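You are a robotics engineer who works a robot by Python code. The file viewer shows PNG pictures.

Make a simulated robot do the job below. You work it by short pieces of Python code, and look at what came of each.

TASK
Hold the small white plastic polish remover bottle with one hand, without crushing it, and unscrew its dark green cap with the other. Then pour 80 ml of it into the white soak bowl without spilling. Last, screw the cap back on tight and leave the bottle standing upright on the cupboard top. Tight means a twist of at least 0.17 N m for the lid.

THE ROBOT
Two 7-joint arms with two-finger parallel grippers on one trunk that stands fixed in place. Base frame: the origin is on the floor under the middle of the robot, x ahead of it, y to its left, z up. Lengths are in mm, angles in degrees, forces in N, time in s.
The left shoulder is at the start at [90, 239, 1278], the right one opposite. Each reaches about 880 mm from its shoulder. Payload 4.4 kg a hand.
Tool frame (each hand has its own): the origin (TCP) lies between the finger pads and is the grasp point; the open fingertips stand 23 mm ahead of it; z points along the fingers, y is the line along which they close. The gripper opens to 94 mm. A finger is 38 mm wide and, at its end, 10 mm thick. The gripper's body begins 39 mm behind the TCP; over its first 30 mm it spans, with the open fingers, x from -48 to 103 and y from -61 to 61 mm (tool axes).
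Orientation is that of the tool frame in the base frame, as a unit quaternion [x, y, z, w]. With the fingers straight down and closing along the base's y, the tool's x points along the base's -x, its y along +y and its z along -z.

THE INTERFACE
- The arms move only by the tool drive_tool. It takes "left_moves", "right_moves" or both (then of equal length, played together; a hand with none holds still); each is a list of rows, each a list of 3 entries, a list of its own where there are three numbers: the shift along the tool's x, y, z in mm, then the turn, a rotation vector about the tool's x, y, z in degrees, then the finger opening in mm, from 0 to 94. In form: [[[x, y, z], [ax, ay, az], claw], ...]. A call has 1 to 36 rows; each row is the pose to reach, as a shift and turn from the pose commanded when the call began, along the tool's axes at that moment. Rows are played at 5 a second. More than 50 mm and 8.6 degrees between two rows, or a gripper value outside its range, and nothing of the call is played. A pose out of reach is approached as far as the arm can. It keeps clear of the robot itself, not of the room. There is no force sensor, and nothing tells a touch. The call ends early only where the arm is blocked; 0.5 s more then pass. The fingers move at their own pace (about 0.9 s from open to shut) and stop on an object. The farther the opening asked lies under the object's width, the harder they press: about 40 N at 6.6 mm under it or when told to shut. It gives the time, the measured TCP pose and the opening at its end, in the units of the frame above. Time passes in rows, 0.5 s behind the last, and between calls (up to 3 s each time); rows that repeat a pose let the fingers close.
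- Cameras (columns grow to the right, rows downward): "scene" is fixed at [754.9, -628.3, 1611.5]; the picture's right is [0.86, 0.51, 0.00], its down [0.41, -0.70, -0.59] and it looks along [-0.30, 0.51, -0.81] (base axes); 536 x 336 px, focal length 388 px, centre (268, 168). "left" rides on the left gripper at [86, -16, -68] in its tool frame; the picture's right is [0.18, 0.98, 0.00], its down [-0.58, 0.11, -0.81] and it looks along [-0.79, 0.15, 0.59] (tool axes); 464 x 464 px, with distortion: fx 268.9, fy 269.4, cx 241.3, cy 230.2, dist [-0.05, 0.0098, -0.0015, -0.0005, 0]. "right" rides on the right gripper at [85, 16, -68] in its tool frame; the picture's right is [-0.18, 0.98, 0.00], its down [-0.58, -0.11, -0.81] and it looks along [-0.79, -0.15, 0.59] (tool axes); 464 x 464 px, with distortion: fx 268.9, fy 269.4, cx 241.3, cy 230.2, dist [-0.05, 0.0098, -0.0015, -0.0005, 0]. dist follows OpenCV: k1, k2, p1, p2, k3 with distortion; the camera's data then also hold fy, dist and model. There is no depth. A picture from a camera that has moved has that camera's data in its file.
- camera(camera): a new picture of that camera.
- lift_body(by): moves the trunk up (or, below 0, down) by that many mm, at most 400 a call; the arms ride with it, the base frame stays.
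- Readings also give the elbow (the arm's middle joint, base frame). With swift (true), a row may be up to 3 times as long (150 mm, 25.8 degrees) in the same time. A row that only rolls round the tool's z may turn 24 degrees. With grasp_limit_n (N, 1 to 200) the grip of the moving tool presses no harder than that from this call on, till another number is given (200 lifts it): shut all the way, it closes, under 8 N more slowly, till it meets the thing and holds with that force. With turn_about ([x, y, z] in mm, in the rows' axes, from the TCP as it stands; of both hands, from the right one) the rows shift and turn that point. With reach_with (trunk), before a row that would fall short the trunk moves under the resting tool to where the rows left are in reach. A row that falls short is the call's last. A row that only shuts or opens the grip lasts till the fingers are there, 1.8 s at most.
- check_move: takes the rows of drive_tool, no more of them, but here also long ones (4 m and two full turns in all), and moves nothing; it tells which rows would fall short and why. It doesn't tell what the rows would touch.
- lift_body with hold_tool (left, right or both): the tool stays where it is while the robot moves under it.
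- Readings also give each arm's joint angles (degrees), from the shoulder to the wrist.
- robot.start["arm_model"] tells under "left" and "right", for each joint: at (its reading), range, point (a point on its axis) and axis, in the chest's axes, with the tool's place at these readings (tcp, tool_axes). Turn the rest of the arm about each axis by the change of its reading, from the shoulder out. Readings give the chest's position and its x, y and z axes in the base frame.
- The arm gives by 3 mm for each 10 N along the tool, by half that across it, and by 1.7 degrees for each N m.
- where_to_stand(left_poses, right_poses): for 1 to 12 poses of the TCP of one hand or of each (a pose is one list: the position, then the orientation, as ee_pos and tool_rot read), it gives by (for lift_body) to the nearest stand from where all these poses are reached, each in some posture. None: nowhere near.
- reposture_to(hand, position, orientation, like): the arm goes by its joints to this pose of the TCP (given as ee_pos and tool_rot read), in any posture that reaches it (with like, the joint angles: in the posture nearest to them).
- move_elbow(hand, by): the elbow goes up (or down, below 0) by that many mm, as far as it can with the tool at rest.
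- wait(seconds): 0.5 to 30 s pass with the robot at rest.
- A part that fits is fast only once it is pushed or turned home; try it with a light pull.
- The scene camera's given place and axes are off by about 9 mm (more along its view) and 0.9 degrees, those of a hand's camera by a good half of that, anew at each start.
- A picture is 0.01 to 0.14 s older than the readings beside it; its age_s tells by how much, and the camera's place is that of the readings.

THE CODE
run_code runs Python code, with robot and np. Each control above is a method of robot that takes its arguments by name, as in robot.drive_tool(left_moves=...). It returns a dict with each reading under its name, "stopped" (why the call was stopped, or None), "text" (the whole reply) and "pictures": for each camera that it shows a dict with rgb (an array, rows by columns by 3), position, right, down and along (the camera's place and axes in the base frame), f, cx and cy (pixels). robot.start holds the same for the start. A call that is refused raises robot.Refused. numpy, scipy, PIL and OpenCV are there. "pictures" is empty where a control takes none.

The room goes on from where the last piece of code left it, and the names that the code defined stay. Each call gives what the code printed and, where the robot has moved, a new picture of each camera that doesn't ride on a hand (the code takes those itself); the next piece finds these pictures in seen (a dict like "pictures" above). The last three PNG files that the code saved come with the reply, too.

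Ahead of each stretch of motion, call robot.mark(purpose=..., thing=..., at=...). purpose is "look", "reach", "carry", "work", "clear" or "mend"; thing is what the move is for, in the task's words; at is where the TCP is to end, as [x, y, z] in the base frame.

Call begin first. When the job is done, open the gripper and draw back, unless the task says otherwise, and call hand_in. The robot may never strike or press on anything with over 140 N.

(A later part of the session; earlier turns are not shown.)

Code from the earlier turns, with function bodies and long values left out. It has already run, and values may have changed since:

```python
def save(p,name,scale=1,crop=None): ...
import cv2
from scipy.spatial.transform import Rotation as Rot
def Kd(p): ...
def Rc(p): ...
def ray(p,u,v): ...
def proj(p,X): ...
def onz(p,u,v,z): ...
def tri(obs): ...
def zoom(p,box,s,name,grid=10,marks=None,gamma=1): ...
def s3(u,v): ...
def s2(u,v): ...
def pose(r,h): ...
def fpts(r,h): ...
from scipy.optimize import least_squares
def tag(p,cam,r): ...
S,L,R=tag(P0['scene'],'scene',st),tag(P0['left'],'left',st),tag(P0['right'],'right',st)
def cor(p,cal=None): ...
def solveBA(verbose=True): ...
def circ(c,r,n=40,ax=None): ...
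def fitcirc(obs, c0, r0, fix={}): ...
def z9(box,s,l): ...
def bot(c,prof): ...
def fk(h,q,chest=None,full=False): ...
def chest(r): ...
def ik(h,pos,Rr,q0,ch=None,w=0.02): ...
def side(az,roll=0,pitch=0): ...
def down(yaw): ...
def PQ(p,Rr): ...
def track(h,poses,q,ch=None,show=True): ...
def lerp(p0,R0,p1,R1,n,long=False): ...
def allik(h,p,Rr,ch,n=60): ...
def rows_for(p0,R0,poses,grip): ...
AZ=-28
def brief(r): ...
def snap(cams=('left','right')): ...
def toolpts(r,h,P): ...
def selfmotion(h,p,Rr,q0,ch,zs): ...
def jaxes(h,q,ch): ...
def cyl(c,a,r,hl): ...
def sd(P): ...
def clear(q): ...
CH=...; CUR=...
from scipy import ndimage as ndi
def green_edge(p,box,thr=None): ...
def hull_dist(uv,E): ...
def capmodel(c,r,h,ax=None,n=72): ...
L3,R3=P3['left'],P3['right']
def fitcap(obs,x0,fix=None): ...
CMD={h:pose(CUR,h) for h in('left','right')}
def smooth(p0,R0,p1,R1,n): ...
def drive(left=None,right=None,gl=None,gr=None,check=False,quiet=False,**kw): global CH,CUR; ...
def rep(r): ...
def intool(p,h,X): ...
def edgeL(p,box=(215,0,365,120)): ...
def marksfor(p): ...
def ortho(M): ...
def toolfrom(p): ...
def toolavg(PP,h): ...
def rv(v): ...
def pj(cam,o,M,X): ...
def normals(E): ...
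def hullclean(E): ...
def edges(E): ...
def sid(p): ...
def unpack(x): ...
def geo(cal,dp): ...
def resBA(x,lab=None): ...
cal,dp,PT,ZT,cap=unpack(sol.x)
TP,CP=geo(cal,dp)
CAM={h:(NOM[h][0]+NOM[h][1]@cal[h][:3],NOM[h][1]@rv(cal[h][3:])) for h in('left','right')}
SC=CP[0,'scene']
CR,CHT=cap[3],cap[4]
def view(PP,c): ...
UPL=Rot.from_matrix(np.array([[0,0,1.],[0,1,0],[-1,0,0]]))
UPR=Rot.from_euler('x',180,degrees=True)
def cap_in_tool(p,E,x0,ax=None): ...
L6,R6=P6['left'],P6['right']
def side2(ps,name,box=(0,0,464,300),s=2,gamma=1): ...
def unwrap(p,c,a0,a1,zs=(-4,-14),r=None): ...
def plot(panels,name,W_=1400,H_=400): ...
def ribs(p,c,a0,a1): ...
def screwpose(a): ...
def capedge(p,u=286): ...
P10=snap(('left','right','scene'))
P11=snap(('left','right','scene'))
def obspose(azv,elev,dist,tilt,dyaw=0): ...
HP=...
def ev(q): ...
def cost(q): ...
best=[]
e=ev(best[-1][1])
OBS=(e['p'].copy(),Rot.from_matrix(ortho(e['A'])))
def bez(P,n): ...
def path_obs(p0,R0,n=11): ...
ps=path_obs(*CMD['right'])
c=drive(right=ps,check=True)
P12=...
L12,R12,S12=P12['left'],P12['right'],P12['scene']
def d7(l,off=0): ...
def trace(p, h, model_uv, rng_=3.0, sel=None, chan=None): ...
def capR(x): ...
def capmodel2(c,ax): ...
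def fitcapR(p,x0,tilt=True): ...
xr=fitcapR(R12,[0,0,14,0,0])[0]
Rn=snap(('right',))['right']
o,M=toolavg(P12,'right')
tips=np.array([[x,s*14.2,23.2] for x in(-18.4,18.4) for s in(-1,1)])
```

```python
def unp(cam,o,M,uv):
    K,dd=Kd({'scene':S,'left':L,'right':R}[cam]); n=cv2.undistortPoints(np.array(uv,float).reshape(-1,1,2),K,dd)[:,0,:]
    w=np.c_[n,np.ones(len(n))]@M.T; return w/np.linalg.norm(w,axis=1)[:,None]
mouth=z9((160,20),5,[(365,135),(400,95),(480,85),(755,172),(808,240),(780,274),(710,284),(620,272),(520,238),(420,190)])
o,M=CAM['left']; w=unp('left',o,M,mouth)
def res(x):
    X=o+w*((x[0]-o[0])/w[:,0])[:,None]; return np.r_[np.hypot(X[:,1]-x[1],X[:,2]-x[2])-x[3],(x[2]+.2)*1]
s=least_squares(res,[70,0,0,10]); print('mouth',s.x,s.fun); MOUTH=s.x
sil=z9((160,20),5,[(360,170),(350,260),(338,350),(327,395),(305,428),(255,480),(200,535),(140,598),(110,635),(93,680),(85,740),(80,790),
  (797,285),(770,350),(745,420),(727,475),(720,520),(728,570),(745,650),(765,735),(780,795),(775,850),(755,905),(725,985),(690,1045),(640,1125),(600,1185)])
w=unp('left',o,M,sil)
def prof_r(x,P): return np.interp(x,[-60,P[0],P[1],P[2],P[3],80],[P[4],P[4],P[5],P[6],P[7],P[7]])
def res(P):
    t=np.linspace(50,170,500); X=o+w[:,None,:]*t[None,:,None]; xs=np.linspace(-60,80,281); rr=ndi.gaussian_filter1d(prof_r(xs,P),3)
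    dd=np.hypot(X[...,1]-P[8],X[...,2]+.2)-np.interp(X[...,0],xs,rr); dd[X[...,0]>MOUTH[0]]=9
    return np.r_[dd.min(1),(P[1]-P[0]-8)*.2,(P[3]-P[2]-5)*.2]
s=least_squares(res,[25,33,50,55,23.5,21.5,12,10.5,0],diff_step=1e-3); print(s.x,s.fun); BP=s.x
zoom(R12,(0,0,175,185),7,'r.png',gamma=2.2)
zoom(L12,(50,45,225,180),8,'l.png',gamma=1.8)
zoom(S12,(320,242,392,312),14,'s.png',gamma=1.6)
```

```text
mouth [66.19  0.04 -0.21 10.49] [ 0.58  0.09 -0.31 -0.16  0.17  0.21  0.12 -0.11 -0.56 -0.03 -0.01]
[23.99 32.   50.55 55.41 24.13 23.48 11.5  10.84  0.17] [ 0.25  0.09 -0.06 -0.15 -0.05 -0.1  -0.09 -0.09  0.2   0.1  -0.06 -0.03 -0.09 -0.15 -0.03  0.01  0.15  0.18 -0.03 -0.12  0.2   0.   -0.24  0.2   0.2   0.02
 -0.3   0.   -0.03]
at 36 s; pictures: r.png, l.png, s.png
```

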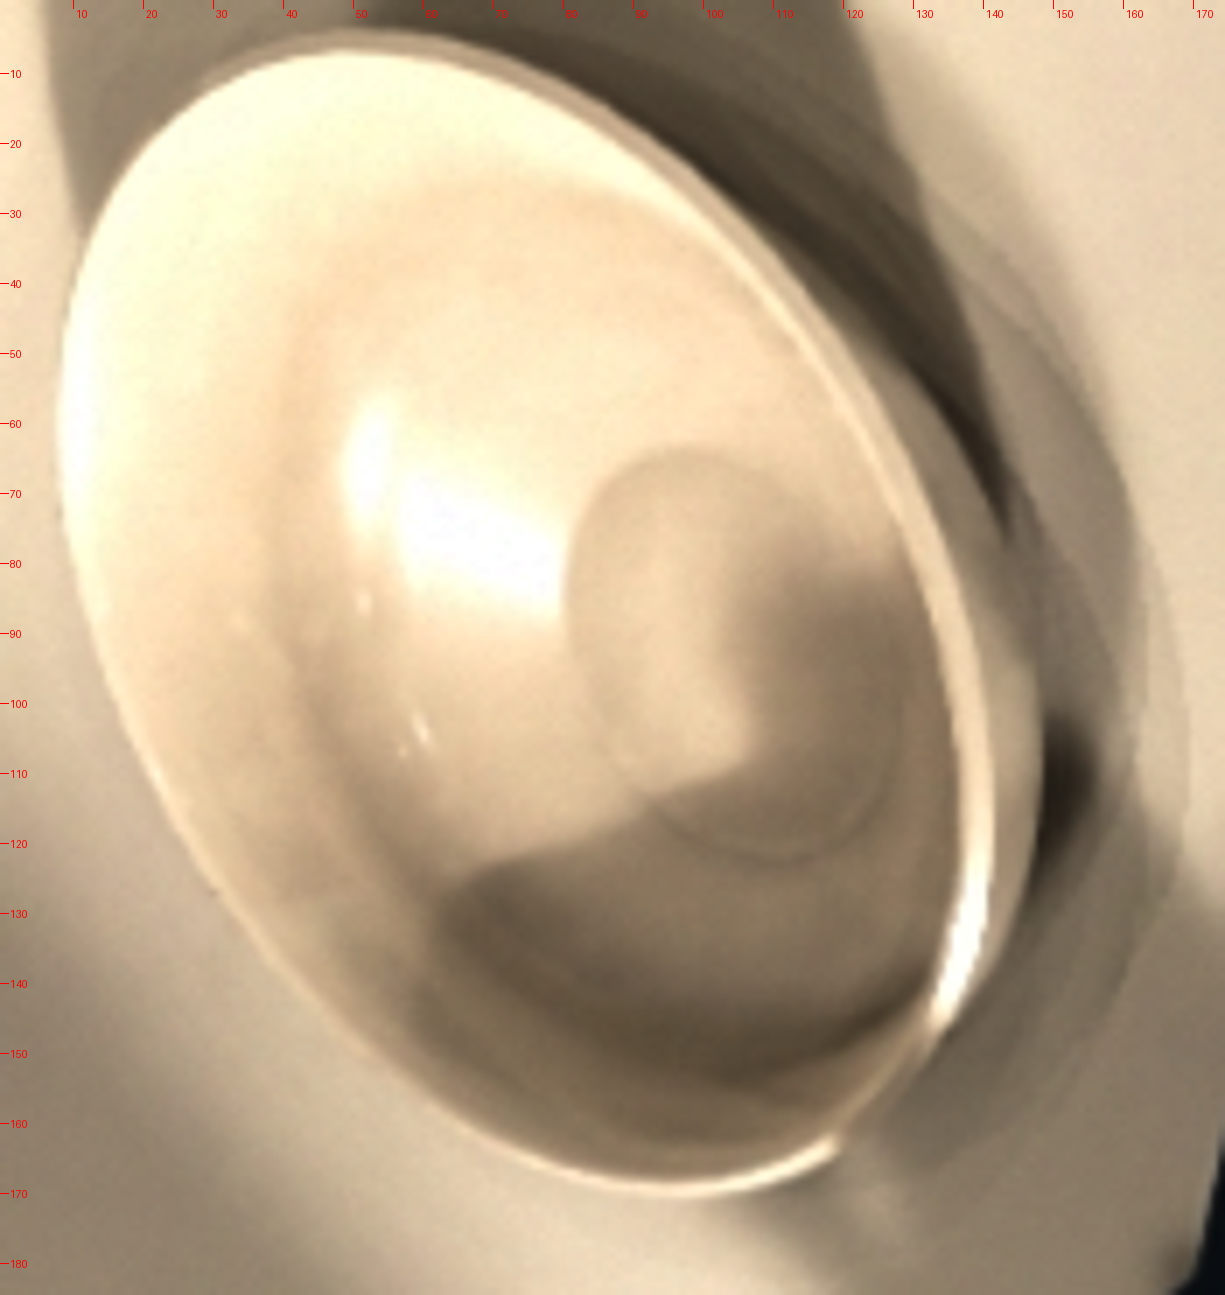

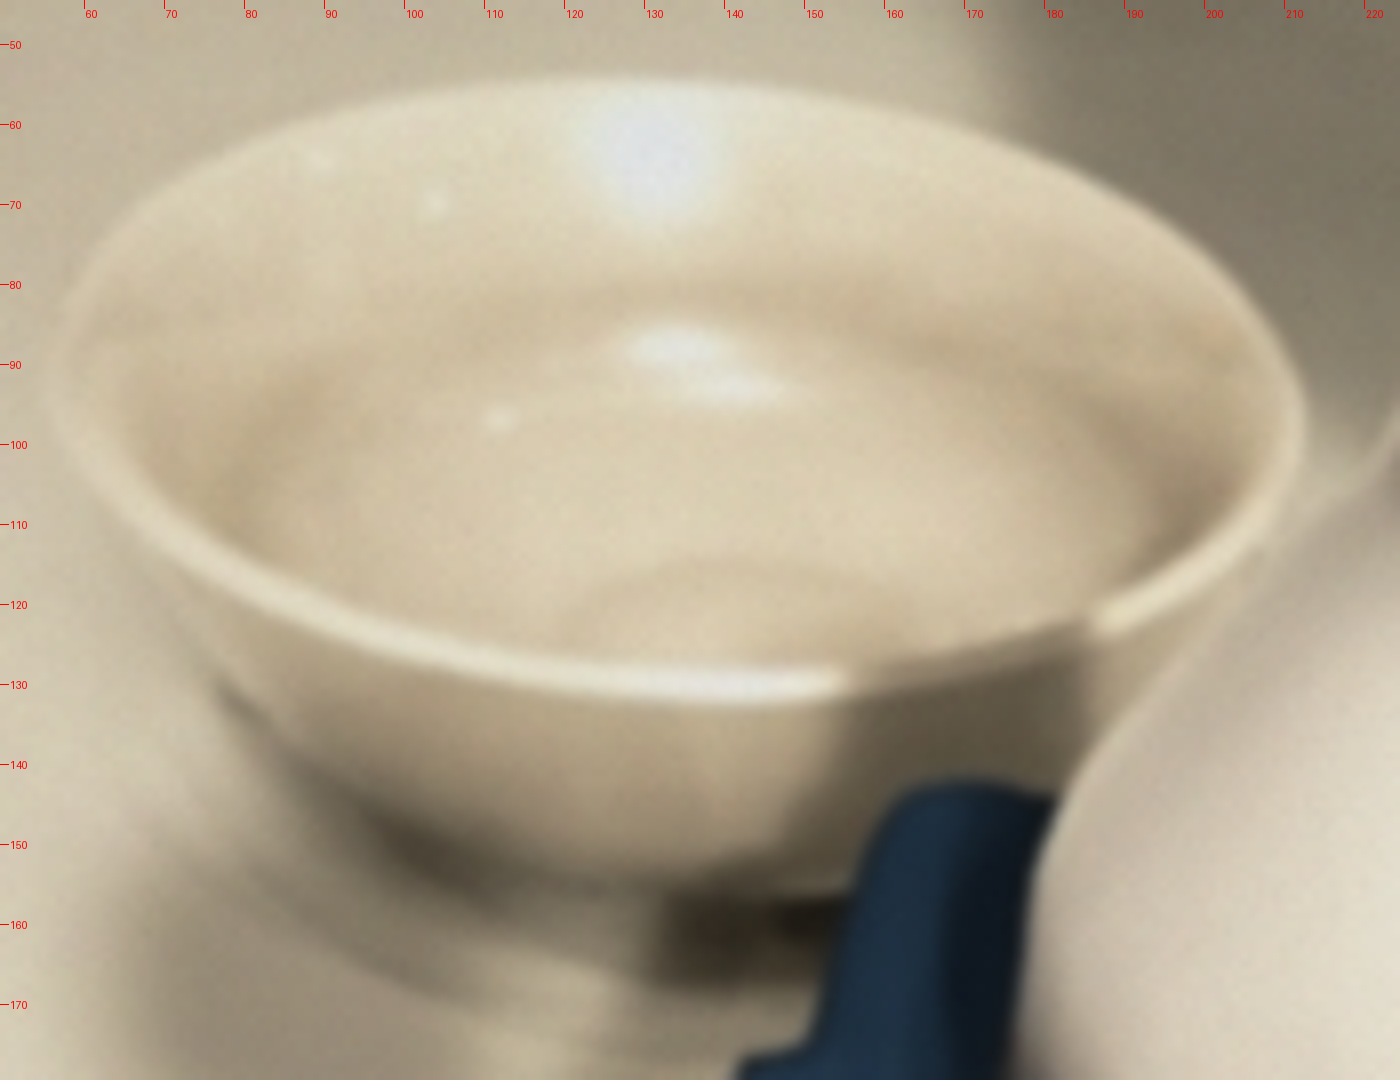

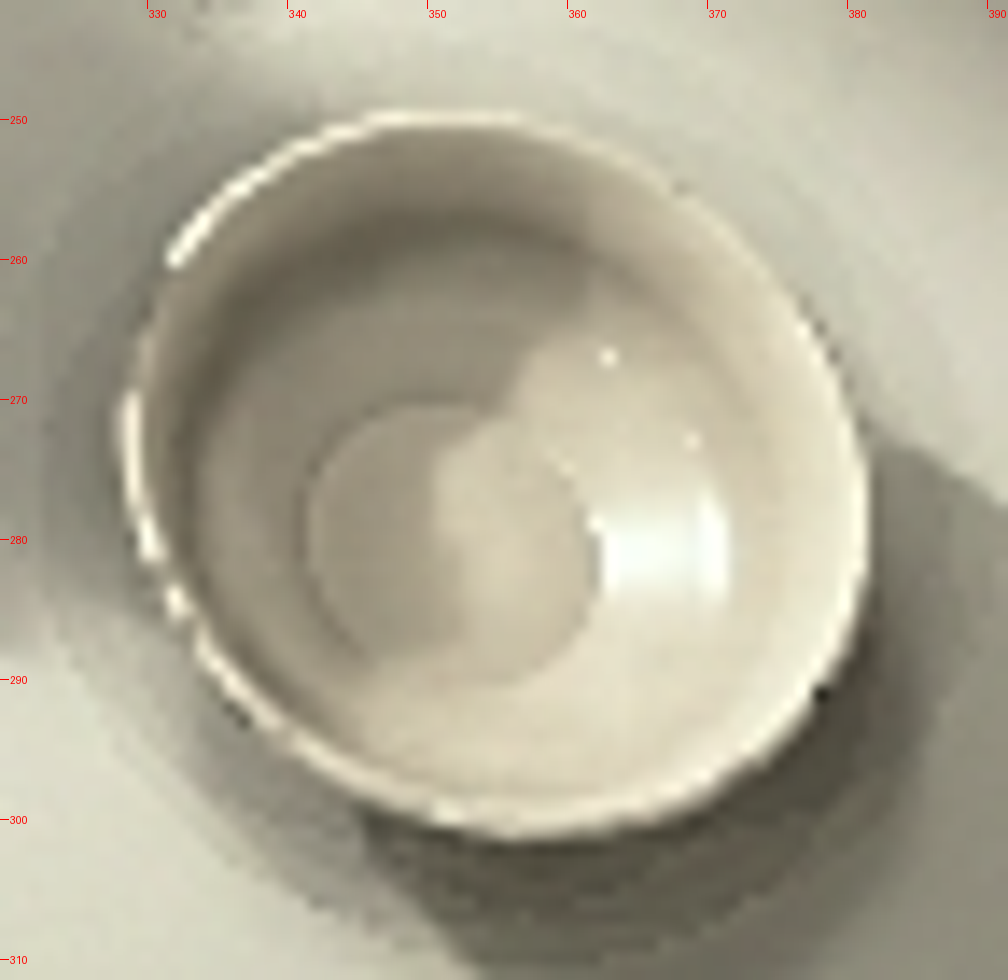

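```python
VW={'R':('right',)+view(P12,'right'),'L':('left',)+view(P12,'left'),'S':('scene',)+SC,'L3':('left',)+CP[3,'left'],'L2':('left',)+CP[2,'left']}
bR=lambda l:z9((0,0),7,l); bL=lambda l:z9((50,45),8,l); bS=lambda l:z9((320,242),14,l)
rimo={'R':bR([(57,420),(66,320),(95,225),(150,135),(230,65),(360,29),(480,46),(600,106),(720,205),(820,335),(900,475),(960,620),(993,790),(990,900),(955,1015),(840,1150),(760,1186),(670,1197),(560,1173),(450,1115),(340,1020),(215,890),(125,720),(78,570)]),
 'L':bL([(48,385),(75,290),(170,190),(300,125),(450,88),(620,74),(800,88),(980,132),(1130,205),(1245,300),(1305,425),(1278,510),(1200,585),(1110,636),(850,695),(720,706),(560,695),(400,667),(250,615),(130,535),(65,450)]),
 'S':bS([(120,430),(168,255),(240,175),(330,127),(440,110),(560,125),(690,190),(800,305),(855,410),(870,520),(855,625),(800,735),(690,812),(540,841),(430,822),(310,765),(200,665),(140,550)])}
flo={'R':bR([(565,590),(577,520),(615,472),(685,450),(750,465),(800,495),(905,680),(895,770),(855,835),(770,863),(700,845),(650,800),(600,720),(575,650)]),
 'S':bS([(303,525),(320,460),(365,415),(430,400),(500,415),(600,530),(600,590),(575,645),(520,685),(365,655),(320,600)]),
 'L':bL([(570,610),(620,580),(730,560),(830,575),(900,605)])}
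dark={'R':bR([(272,500),(290,370),(345,260),(430,195),(530,175),(640,195),(300,690),(350,800),(430,920),(520,1010),(620,1060),(740,1083),(850,1045)]),
 'S':bS([(185,450),(215,335),(290,255),(420,210),(540,230),(650,295),(725,390),(200,580)])}
def onplane(V,uv,z,dt=np.zeros(3)):
    cam,o,M=V; w=unp(cam,o,M,uv); o=o+dt; return o+w*((z-o[2])/w[:,2])[:,None]
def res(x):
    c=x[:2]; out=[]
    for j,k in enumerate('RLS'):
        dt=x[6+3*j:9+3*j]; out.append(dt/(1.0 if k!='S' else 1.5))
        for D,(z,r_) in((rimo,x[2:4]),(flo,x[4:6])):
            X=onplane(VW[k],D[k],z,dt); out.append((np.hypot(*(X[:,:2]-c).T)-r_)/{'R':.3,'L':.6,'S':.8}[k])
    return np.concatenate(out)
s=least_squares(res,np.r_[770,-269,841,55,804,23,np.zeros(9)],loss='soft_l1'); print(s.x,np.sqrt(np.diag(np.linalg.inv(s.jac.T@s.jac))),np.round(s.fun,1))
BW=s.x[:2].copy(); ZRIM,RRIM,ZFL,RFL=s.x[2:6]; DTV={k:s.x[6+3*j:9+3*j] for j,k in enumerate('RLS')}
def ring(D,x0=(820,45)):
    def res(x): return np.concatenate([(np.hypot(*(onplane(VW[k],D[k],x[0],DTV[k])[:,:2]-BW).T)-x[1])/{'R':.3,'L':.6,'S':.8}[k] for k in D])
    s=least_squares(res,x0,loss='soft_l1'); return s.x,np.round(np.std(s.fun),1)
print('dark',ring(dark),ring({'R':dark['R']}),'floor',ring({'R':flo['R']}))
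inner={'R':bR([(350,50),(470,66),(600,132),(720,250),(820,390),(900,545),(948,700),(960,820),(950,930)])}
X=onplane(VW['R'],inner['R'],ZRIM,DTV['R']); print('inner rim r',np.hypot(*(X[:,:2]-BW).T))
# outer silhouette: each ray gives a curve r(z); the wall is their lower envelope
def envelope(k,uv,dt):
    zs=np.arange(800,842,3.); return zs,np.array([np.hypot(*(onplane(VW[k],uv,z,dt)[:,:2]-BW).T).min() for z in zs])
print(*envelope('L',bL([(105,535),(160,600),(225,680),(300,755),(380,810),(480,855),(600,880),(720,893),(800,893),(1250,570),(1200,635)]),DTV['L']),sep='\n')
print(envelope('R',bR([(880,345),(950,420),(1005,530),(1035,650),(1043,770),(1030,880),(990,975)]),DTV['R'])[1])
zoom(L3,(100,60,225,155),11,'l.png',gamma=1.5)
```

```text
[ 769.79 -268.06  841.23   54.95  805.47   22.8    -0.81   -0.35    1.48    0.66    0.29   -0.84    0.19    0.12   -0.43] [0.95 0.77 1.4  0.23 1.5  0.15 0.87 0.78 1.19 0.97 0.83 1.23 0.95 0.93 1.44] [-0.8 -0.3  1.5  1.1  0.7  0.1  0.   1.2  2.3  2.5  1.2 -0.4 -3.5 -4.2 -2.   0.5  1.5  0.5 -0.8 -0.5  0.4 -0.8 -3.2 -7.2 -0.2 -0.9 -0.7  0.8  1.3 -0.2 -2.
 -2.6 -2.   1.  -0.   0.8  2.1  4.6  2.1 -1.  -1.   0.7  0.3 -0.8 -1.5 -2.8 -2.1 -0.2  1.8  3.7  4.1  2.9 -0.2 -1.3 -0.1 -0.4 -0.7 -0.2 -0.5  0.7  0.7  1.3
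  1.4  0.4 -0.8 -1.5 -0.5  0.2 -0.7 -1.1  0.1  0.1 -0.3 -0.4 -0.2  0.2  0.4  0.2  0.5 -0.  -0.7 -0.1 -0.6 -0.2  1.2  0.9  0.9  0.6  0.3  0.6  0.  -0.5  0.1
  0.6  0.4  0.4  0.4 -0.1 -0.3 -0.2 -0.3 -0.4]
dark (array([825.17,  45.72]), np.float64(2.3)) (array([824.72,  46.15]), np.float64(2.4)) floor (array([805.67,  22.85]), np.float64(1.8))
inner rim r [54.14 53.99 53.37 51.71 50.62 50.6  51.08 51.36 51.72]
[800. 803. 806. 809. 812. 815. 818. 821. 824. 827. 830. 833. 836. 839.]
[27.23 30.85 34.49 38.13 41.78 45.2  46.37 46.65 47.39 48.58 50.18 52.02 53.29 54.99]
[37.65 39.4  41.14 42.89 44.59 45.87 47.18 48.53 49.92 51.35 52.51 53.68 54.9  56.18]
at 36 s; pictures: l.png
```

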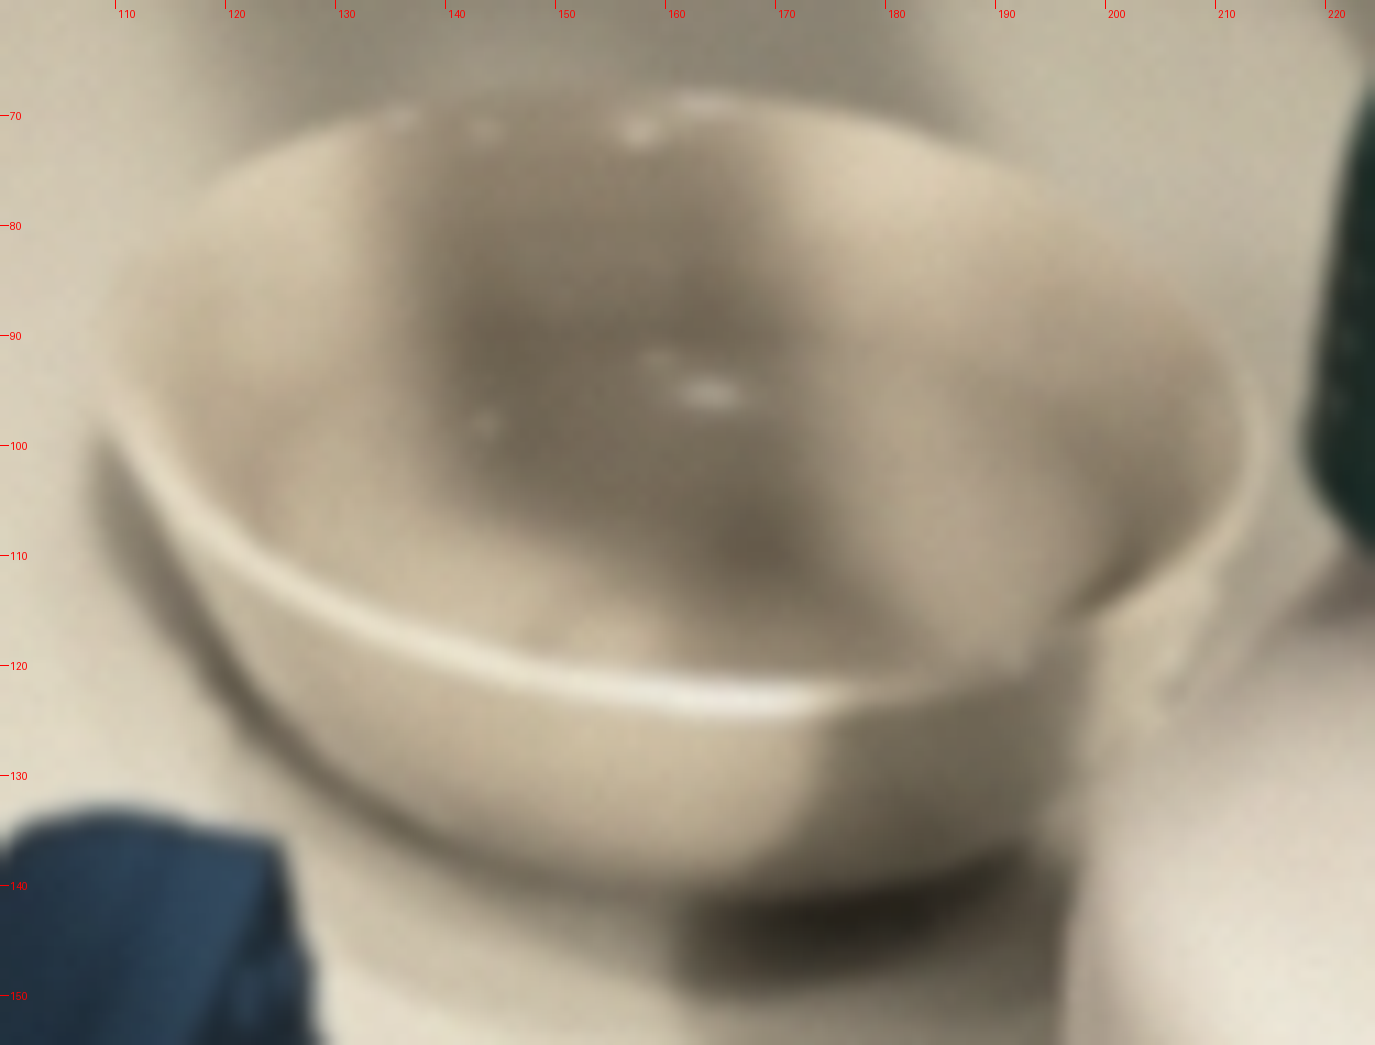

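```python
XB=ZT-858.8
def Vbot(th,wall=.7,rl=10.0):
    xs=np.arange(XB+1.2,MOUTH[0],.25)+.125; r=np.interp(xs,[-60,BP[0],BP[1],BP[2],BP[3],80],[BP[4],BP[4],BP[5],BP[6],BP[7],BP[7]])-wall
    r=np.minimum(r,BP[4]-wall-3+(xs-XB)); t=np.radians(th)
    y0=rl-(MOUTH[0]-xs)*np.cos(t)/max(np.sin(t),1e-6); u=np.clip(y0/r,-1,1)
    return float(np.sum(r*r*(np.arccos(u)-u*np.sqrt(1-u*u)))*.25/1000)
print({t:round(Vbot(t),1) for t in(1,30,40,50,55,60,65,70,74,78,80,82,84,86,88,90,92,95)})
def boxp(x,y,z,n=5): return np.array([[a,b,c] for a in np.linspace(*x,n) for b in np.linspace(*y,n) for c in np.linspace(*z,n)])
xs=np.arange(XB,66,3.); 
HL=np.vstack([np.vstack([circ([x,0,0],prof_r(x,BP),24,UPL) for x in xs]),boxp((-19,19),(23,34),(5,23)),boxp((-19,19),(23,40),(-40,5),7),boxp((-27,27),(-47,47),(-58,-39),7),boxp((-30,30),(-50,50),(-95,-58),7),boxp((-50,-26),(-22,22),(-100,-55)),boxp((70,120),(-34,2),(-110,-60))]+[circ([0,0,z],52,24) for z in range(-95,-215,-15)])
LIP=np.array([MOUTH[0],10.5,0]); dirp=side(AZ).apply([0,1,0])
def pourpose(th,zl,back):
    Rr=side(AZ,th); return np.r_[BW-back*dirp[:2],zl]-Rr.apply(LIP),Rr
def clearance(p,Rr):
    X=p+Rr.apply(HL); rr=np.hypot(*(X[:,:2]-BW).T); dz=X[:,2]-ZRIM
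    db=np.where(dz>0,np.where(rr<RRIM,dz,np.hypot(rr-RRIM,dz)),rr-RRIM+.35*(-dz))
    return (X[:,2]-ZT).min(),db.min()
for back in(10,18):
    row={}
    for th in(30,40,50,55,60,65,70,75,80,85,90,95):
        for zl in range(850,960):
            if min(clearance(*pourpose(th,zl,back)))>9: break
        row[th]=zl
    print(back,row)
```

```text
{1: 177.3, 30: 175.5, 40: 174.6, 50: 171.8, 55: 168.5, 60: 163.8, 65: 156.7, 70: 145.9, 74: 132.2, 78: 111.3, 80: 99.5, 82: 87.3, 84: 74.9, 86: 62.7, 88: 50.8, 90: 39.4, 92: 28.8, 95: 15.1}
10 {30: 959, 40: 945, 50: 928, 55: 920, 60: 912, 65: 906, 70: 901, 75: 896, 80: 893, 85: 889, 90: 883, 95: 875}
18 {30: 951, 40: 940, 50: 923, 55: 915, 60: 907, 65: 902, 70: 898, 75: 894, 80: 887, 85: 880, 90: 864, 95: 861}
at 36 s; pictures: none, as the robot has not moved
```

```python
BACK=16
def pp(th): return pourpose(th,np.interp(th,[30,40,50,55,60,65,70,75,80,85,90,95],[955,942,927,919,911,905,901,897,892,886,879,874]),BACK)
HOME=CMD['left'][0].copy()
def carry_path(n=13):
    e=pp(42)[0]; s,P=bez([HOME,HOME+[0,0,60],np.array([690,-175,905.]),e],n)
    t=np.linspace(0,1,n+1)[1:]; th=42*np.clip((t-.25)/.75,0,1)**1.3
    return [(P[i],side(AZ,th[i])) for i in range(n)]
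ps=carry_path()+[pp(t) for t in(48,53,57,60)]
oR,MR=toolavg(P12,'right'); HRw=oR+np.vstack([HP,[[0,0,33]]])@MR.T
for p,Rr in ps:
    X=p+Rr.apply(HL); print(np.round(p),round(np.degrees((side(AZ).inv()*Rr).magnitude())),np.round(clearance(p,Rr)),'right hand',round(np.linalg.norm(X[:,None]-HRw[None],axis=2).min()))
c=drive(ps+[pp(t) for t in(68,76,84,92)],check=True); print(c)
q=CUR['left_joint angles']
for p,Rr in ps+[pp(t) for t in(68,76,84,92)]:
    q,e=ik('left',p,Rr,q,CH)
print(np.round(q),fk('left',q,CH,True)[2][3])
```

```text
[ 622. -271.  866.] 0 [ 7. 68.] right hand 58
[ 624. -269.  875.] 0 [16. 67.] right hand 54
[ 628. -264.  884.] 0 [25. 63.] right hand 52
[ 635. -256.  892.] 1 [33. 56.] right hand 52
[ 646. -246.  898.] 5 [38. 45.] right hand 56
[ 661. -234.  902.] 8 [41. 34.] right hand 64
[ 680. -222.  904.] 12 [42. 23.] right hand 76
[ 701. -212.  904.] 16 [41. 15.] right hand 89
[ 724. -205.  903.] 21 [39. 11.] right hand 102
[ 748. -201.  901.] 26 [38. 11.] right hand 111
[ 770. -202.  899.] 31 [37. 14.] right hand 107
[ 788. -205.  898.] 36 [36. 15.] right hand 102
[ 802. -208.  897.] 42 [37. 10.] right hand 95
[ 804. -204.  894.] 48 [36. 11.] right hand 89
[ 805. -202.  891.] 53 [33. 12.] right hand 85
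[ 806. -200.  889.] 57 [31. 12.] right hand 84
[ 807. -199.  887.] 60 [29. 11.] right hand 83
every row is in reach
[ 139.   12. -132.   78.   -2.  -63. -122.] [ 570.08   97.76 1142.89]
at 36 s; pictures: scene
```

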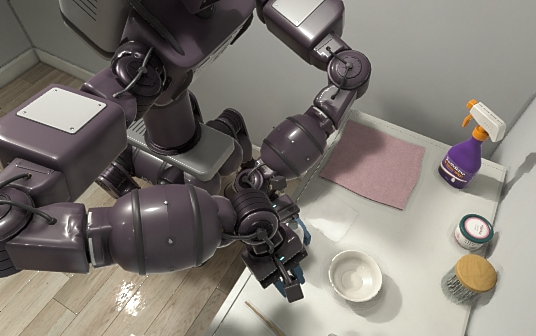

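```python
robot.mark(purpose='carry',thing='polish remover bottle',at=[float(v) for v in ps[-1][0]])
r=drive(ps)
POUR=[]
def look(th):
    PP=snap(('left','right','scene')); PP['th']=th
    Rm=toolavg(PP,'left')[1]; PP['thm']=np.degrees(np.arccos(Rm[2,0])); POUR.append(PP)
    print('tilt',round(PP['thm'],2),'Vbot',round(Vbot(PP['thm']),1),'cap',fitcapR(PP['right'],xr)[0]); return PP
PP=look(60); save(PP['left'],'l.png',2); save(PP['right'],'r.png',2)
```

```text
t 40.2 stopped None []
  left [ 807.7 -198.   887.2] err [1.03 0.68 0.2 ] rot err(base) [-0.11 -0.02  0.09] gap 45.8 q [131.9, 16.5, -120.7, 77.7, -7.7, -62.2, -101.3] elbow [585.1, 133.6, 1110.9]
  right [ 663.4 -376.2  936.2] err [ 2.47  3.94 -2.42] rot err(base) [-0.12 -0.38  0.38] gap 26.5 q [88.7, 103.6, -59.0, 124.0, 74.8, -63.5, -101.7] elbow [331.7, -589.6, 1148.4]
tilt 59.92 Vbot 163.9 cap [ 2.26  0.32 11.99  0.95 -0.55]
at 40 s; pictures: scene, l.png, r.png
```

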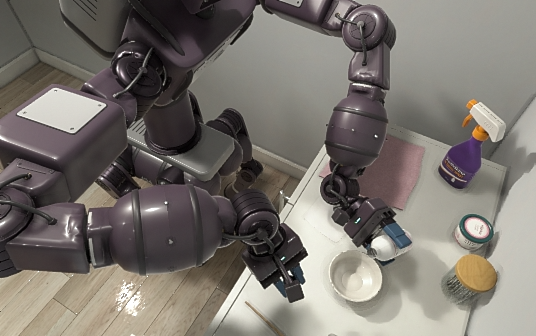

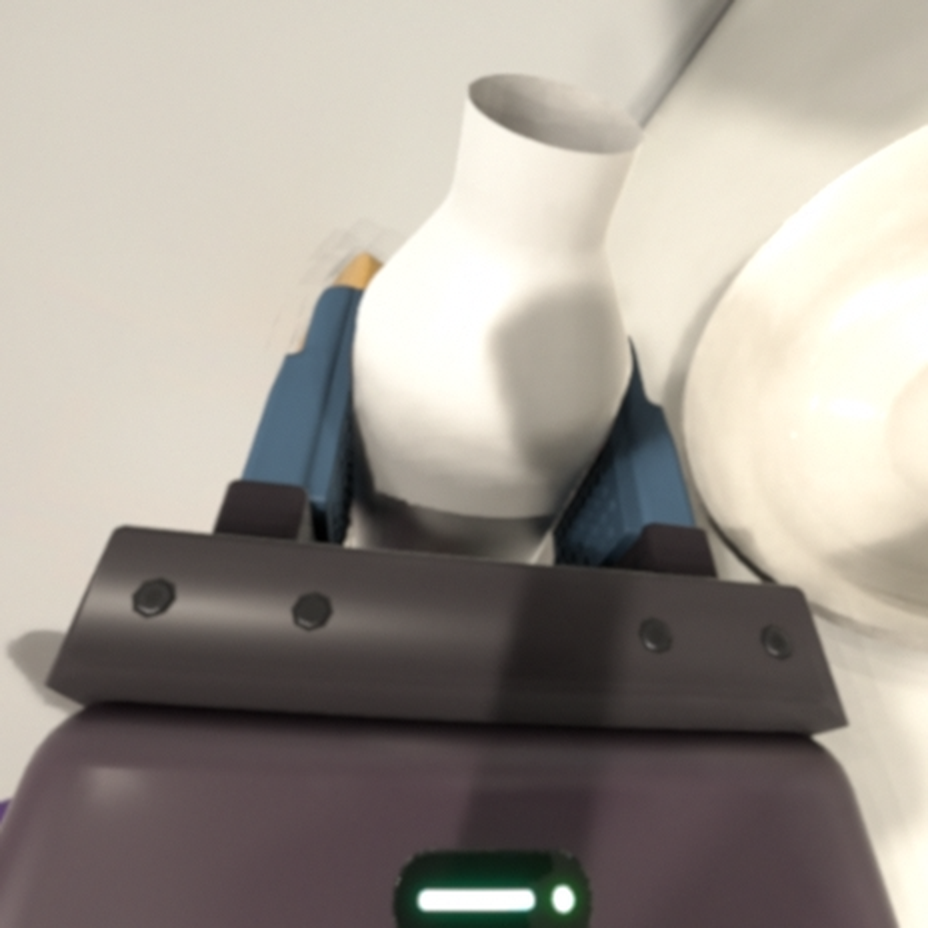

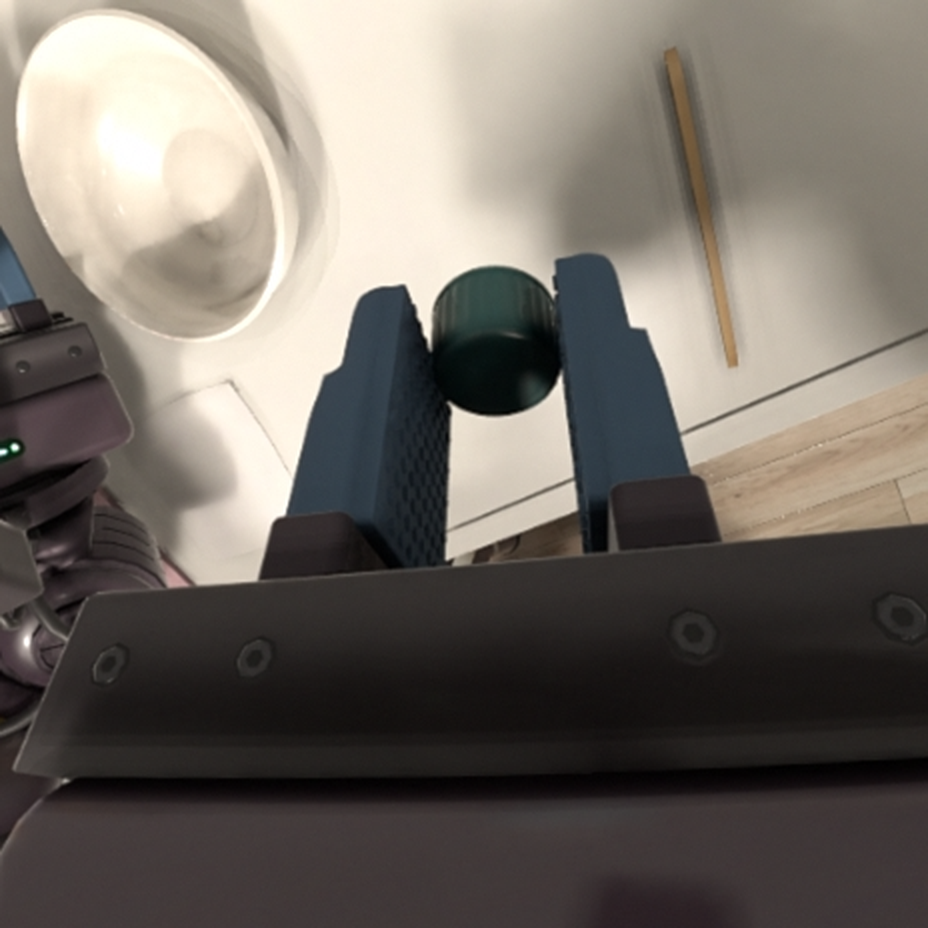

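```python
def tilt(ths):
    ps=[pp(t) for t in ths]
    robot.mark(purpose='work',thing='pour polish remover into the soak bowl',at=[float(v) for v in ps[-1][0]])
    r=drive(ps); return look(ths[-1])
def showpour(PP):
    save(PP['left'],'l.png',2); zoom(PP['right'],(0,0,175,185),6,'r.png',gamma=1.8); zoom(PP['scene'],(320,225,410,312),10,'s.png',gamma=1.4)
PP=tilt([62.5,65,67,69,70.2,71]); showpour(PP)
```

```text
t 42.2 stopped None []
  left [ 808.3 -195.6  889.2] err [0.02 0.05 0.62] rot err(base) [-0.09  0.12 -0.2 ] gap 45.8 q [134.2, 15.5, -124.3, 78.0, -6.1, -62.3, -108.7] elbow [583.1, 126.9, 1119.5]
  right [ 662.3 -377.2  936.8] err [ 1.37  2.94 -1.82] rot err(base) [-0.15 -0.49  0.37] gap 26.5 q [88.7, 103.6, -59.0, 124.0, 74.8, -63.5, -101.7] elbow [334.2, -590.9, 1148.9]
tilt 70.84 Vbot 143.5 cap [ 2.25  0.32 11.96  0.91 -0.4 ]
at 42 s; pictures: scene, l.png, r.png, s.png
```

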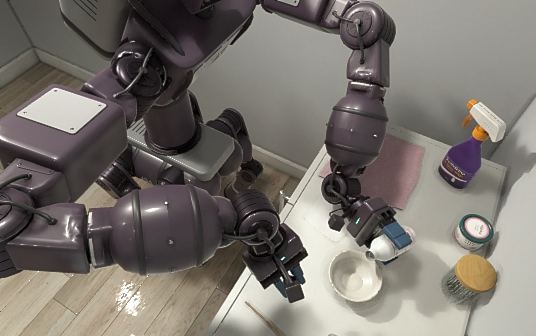

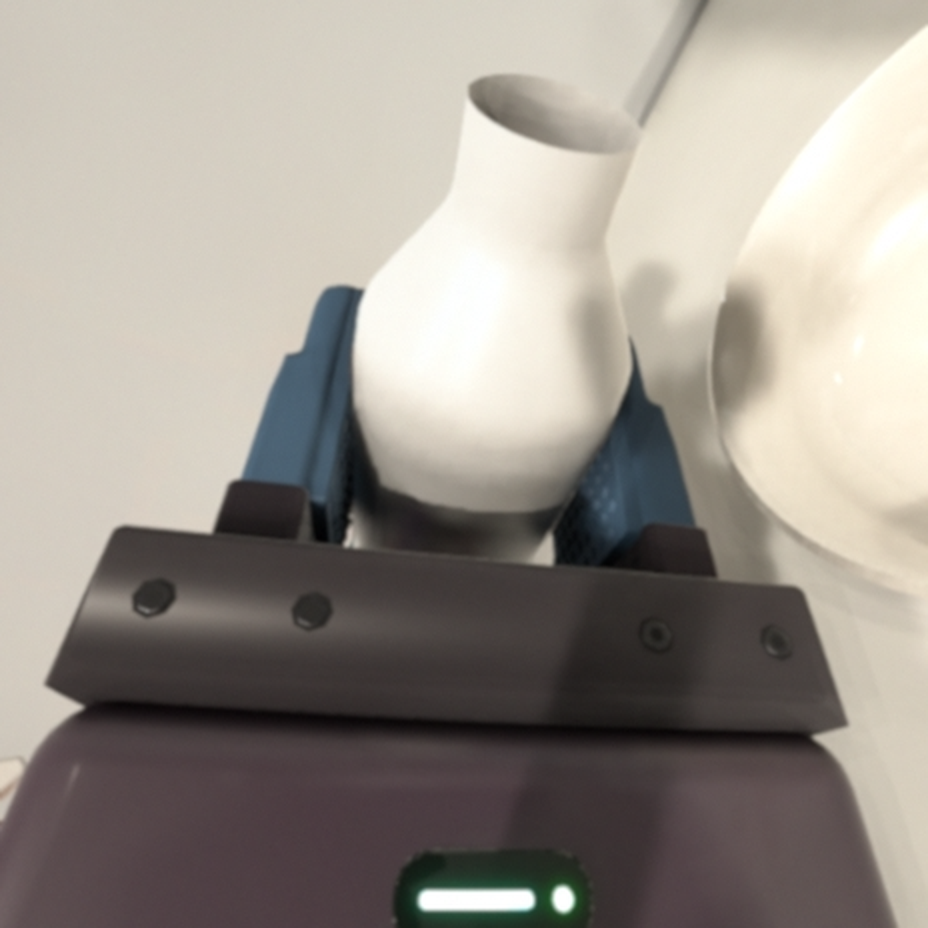

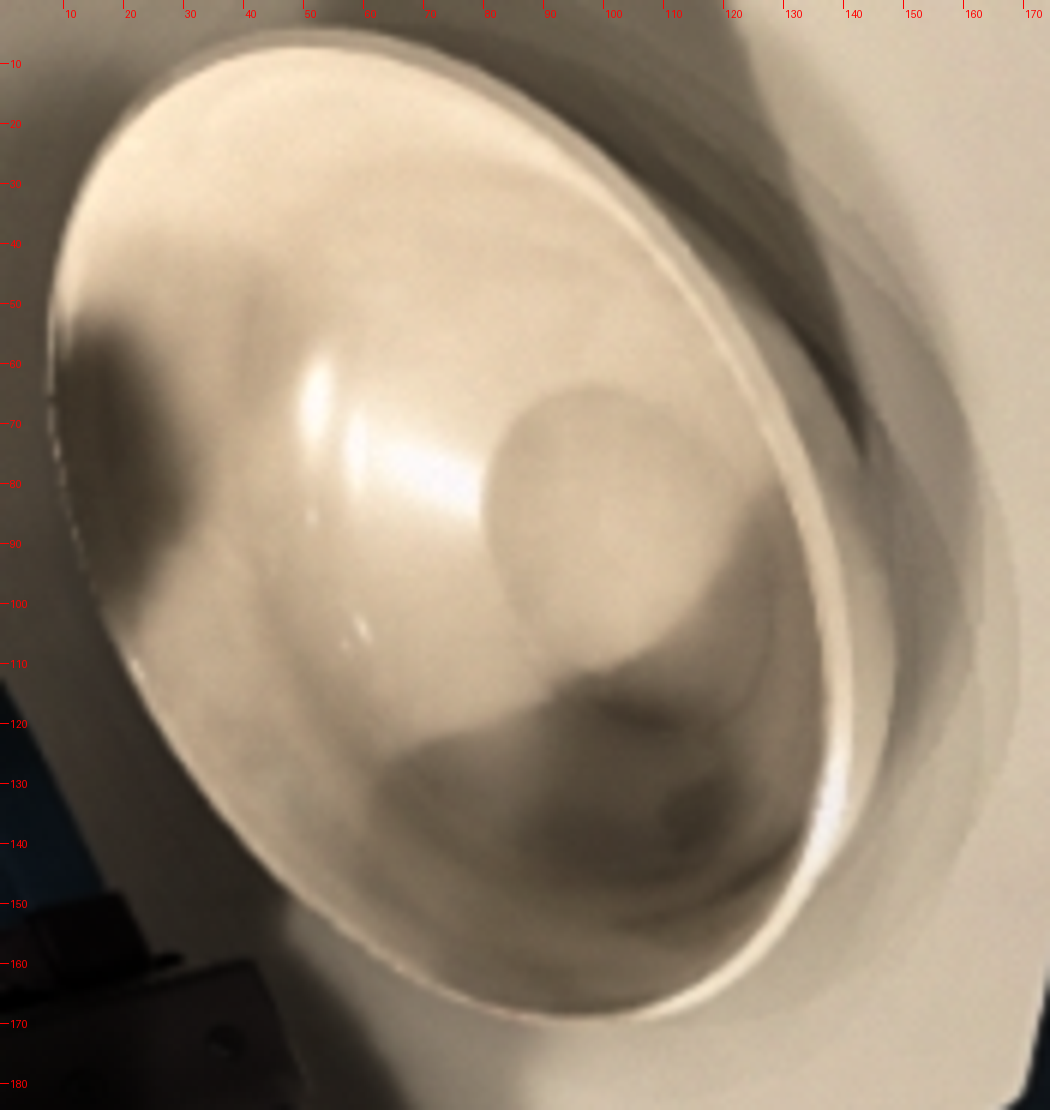

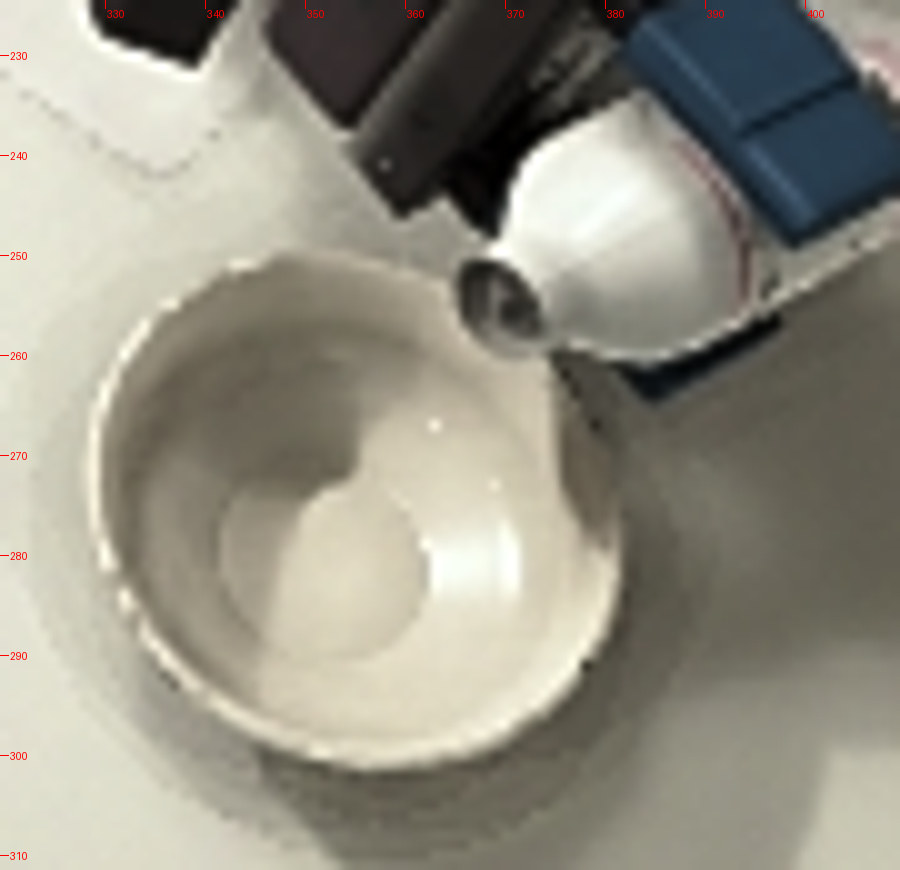

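```python
o,M=toolavg(PP,'left'); print('mouth px',pj('scene',*SC,o+M@[MOUTH[0],0,0]),'lip',o+M@LIP,BW)
PP=tilt([72,73,74,74.6,75]); showpour(PP)
```

```text
mouth px [[369.22 255.18]] lip [ 777.05 -252.45  900.1 ] [ 769.79 -268.06]
t 43.8 stopped None []
  left [ 808.8 -196.1  890.5] err [ 0.21 -1.02  0.49] rot err(base) [-0.11  0.01 -0.08] gap 45.8 q [135.1, 15.0, -125.6, 78.1, -5.5, -62.5, -111.7] elbow [578.9, 122.5, 1126.8]
  right [ 662.4 -377.2  936.7] err [ 1.47  2.94 -1.92] rot err(base) [-0.23 -0.46  0.24] gap 26.5 q [88.7, 103.6, -59.0, 124.0, 74.8, -63.5, -101.7] elbow [334.2, -590.9, 1148.9]
tilt 74.91 Vbot 128.0 cap [ 2.24  0.32 11.97  0.91 -0.4 ]
at 44 s; pictures: scene, l.png, r.png, s.png
```

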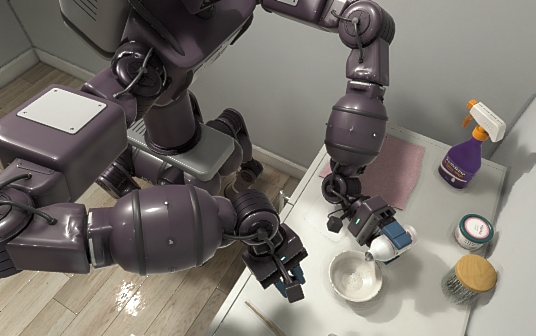

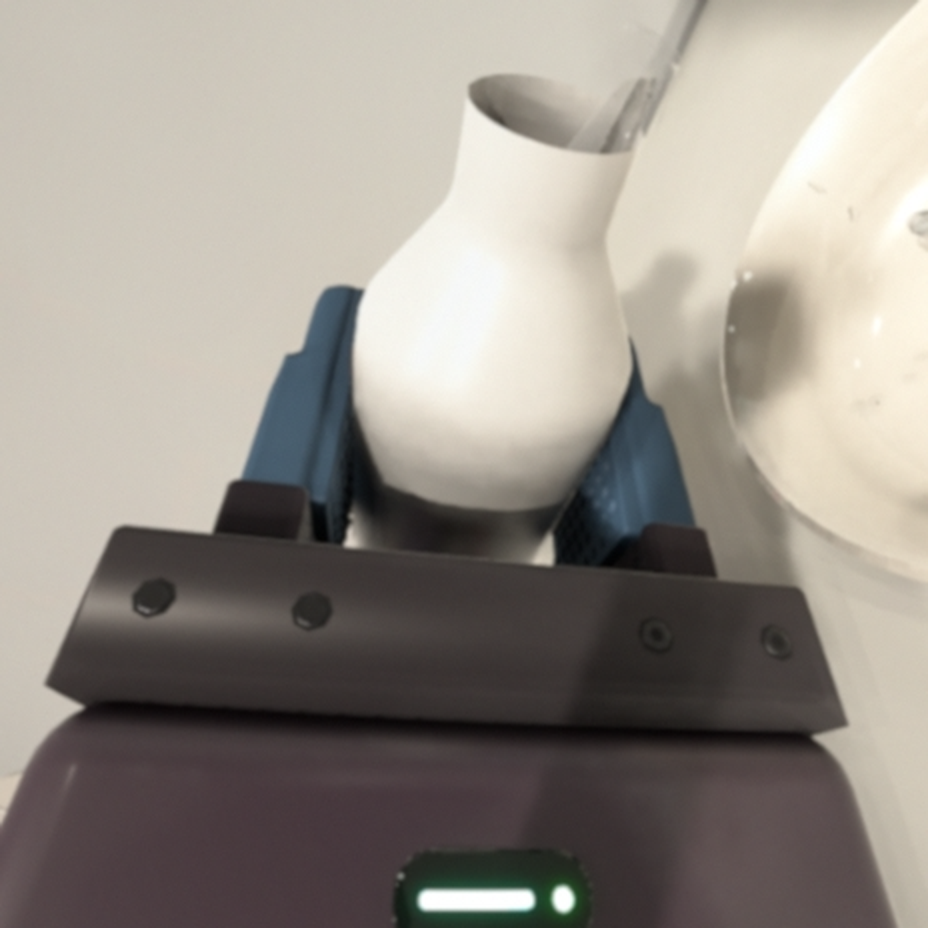

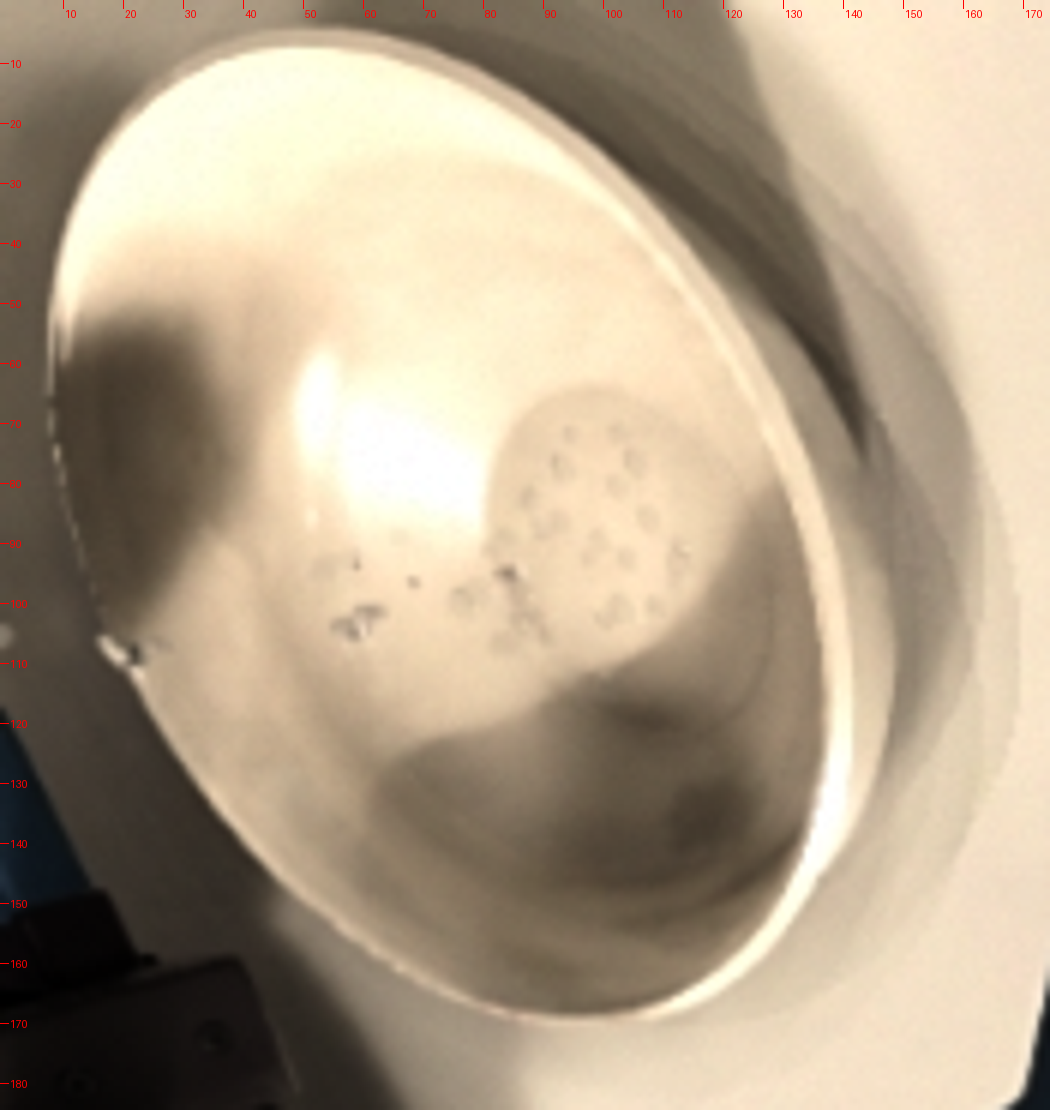

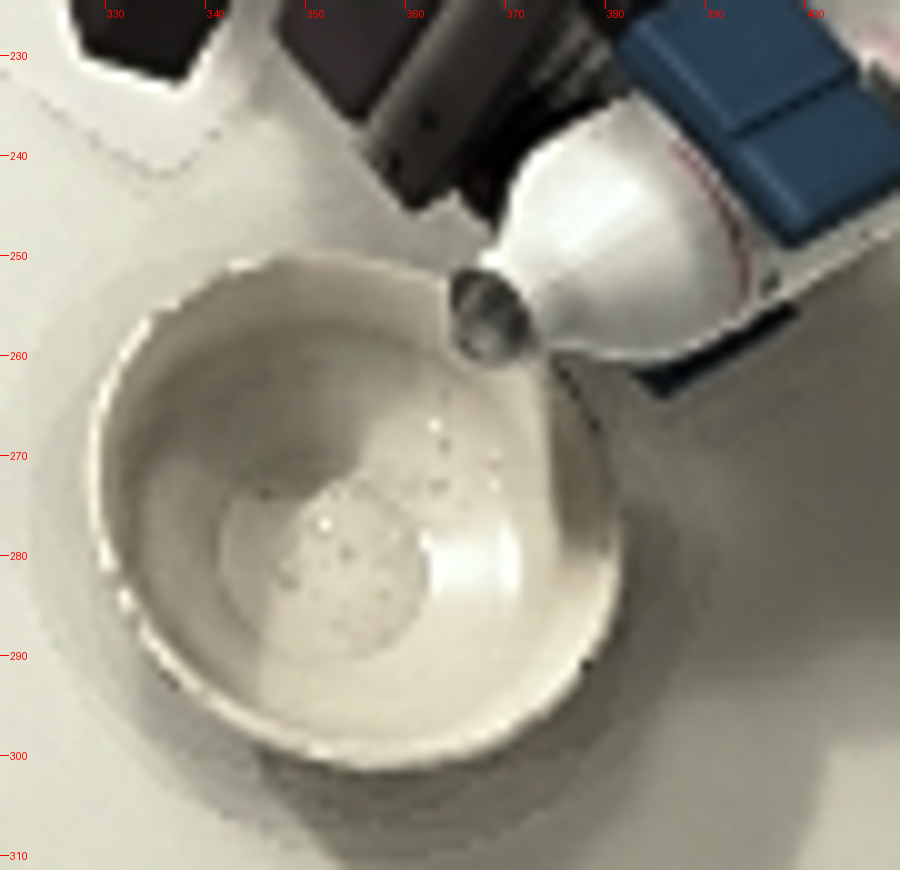

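```python
PP=look(75); showpour(PP)
print({k:(v if k!='rgb' else None) for k,v in PP['right'].items() if k in('age_s',)})
```

```text
tilt 74.88 Vbot 128.2 cap [ 2.21  0.28 11.93  0.62 -0.04]
{'age_s': 0.02}
at 45 s; pictures: l.png, r.png, s.png
```

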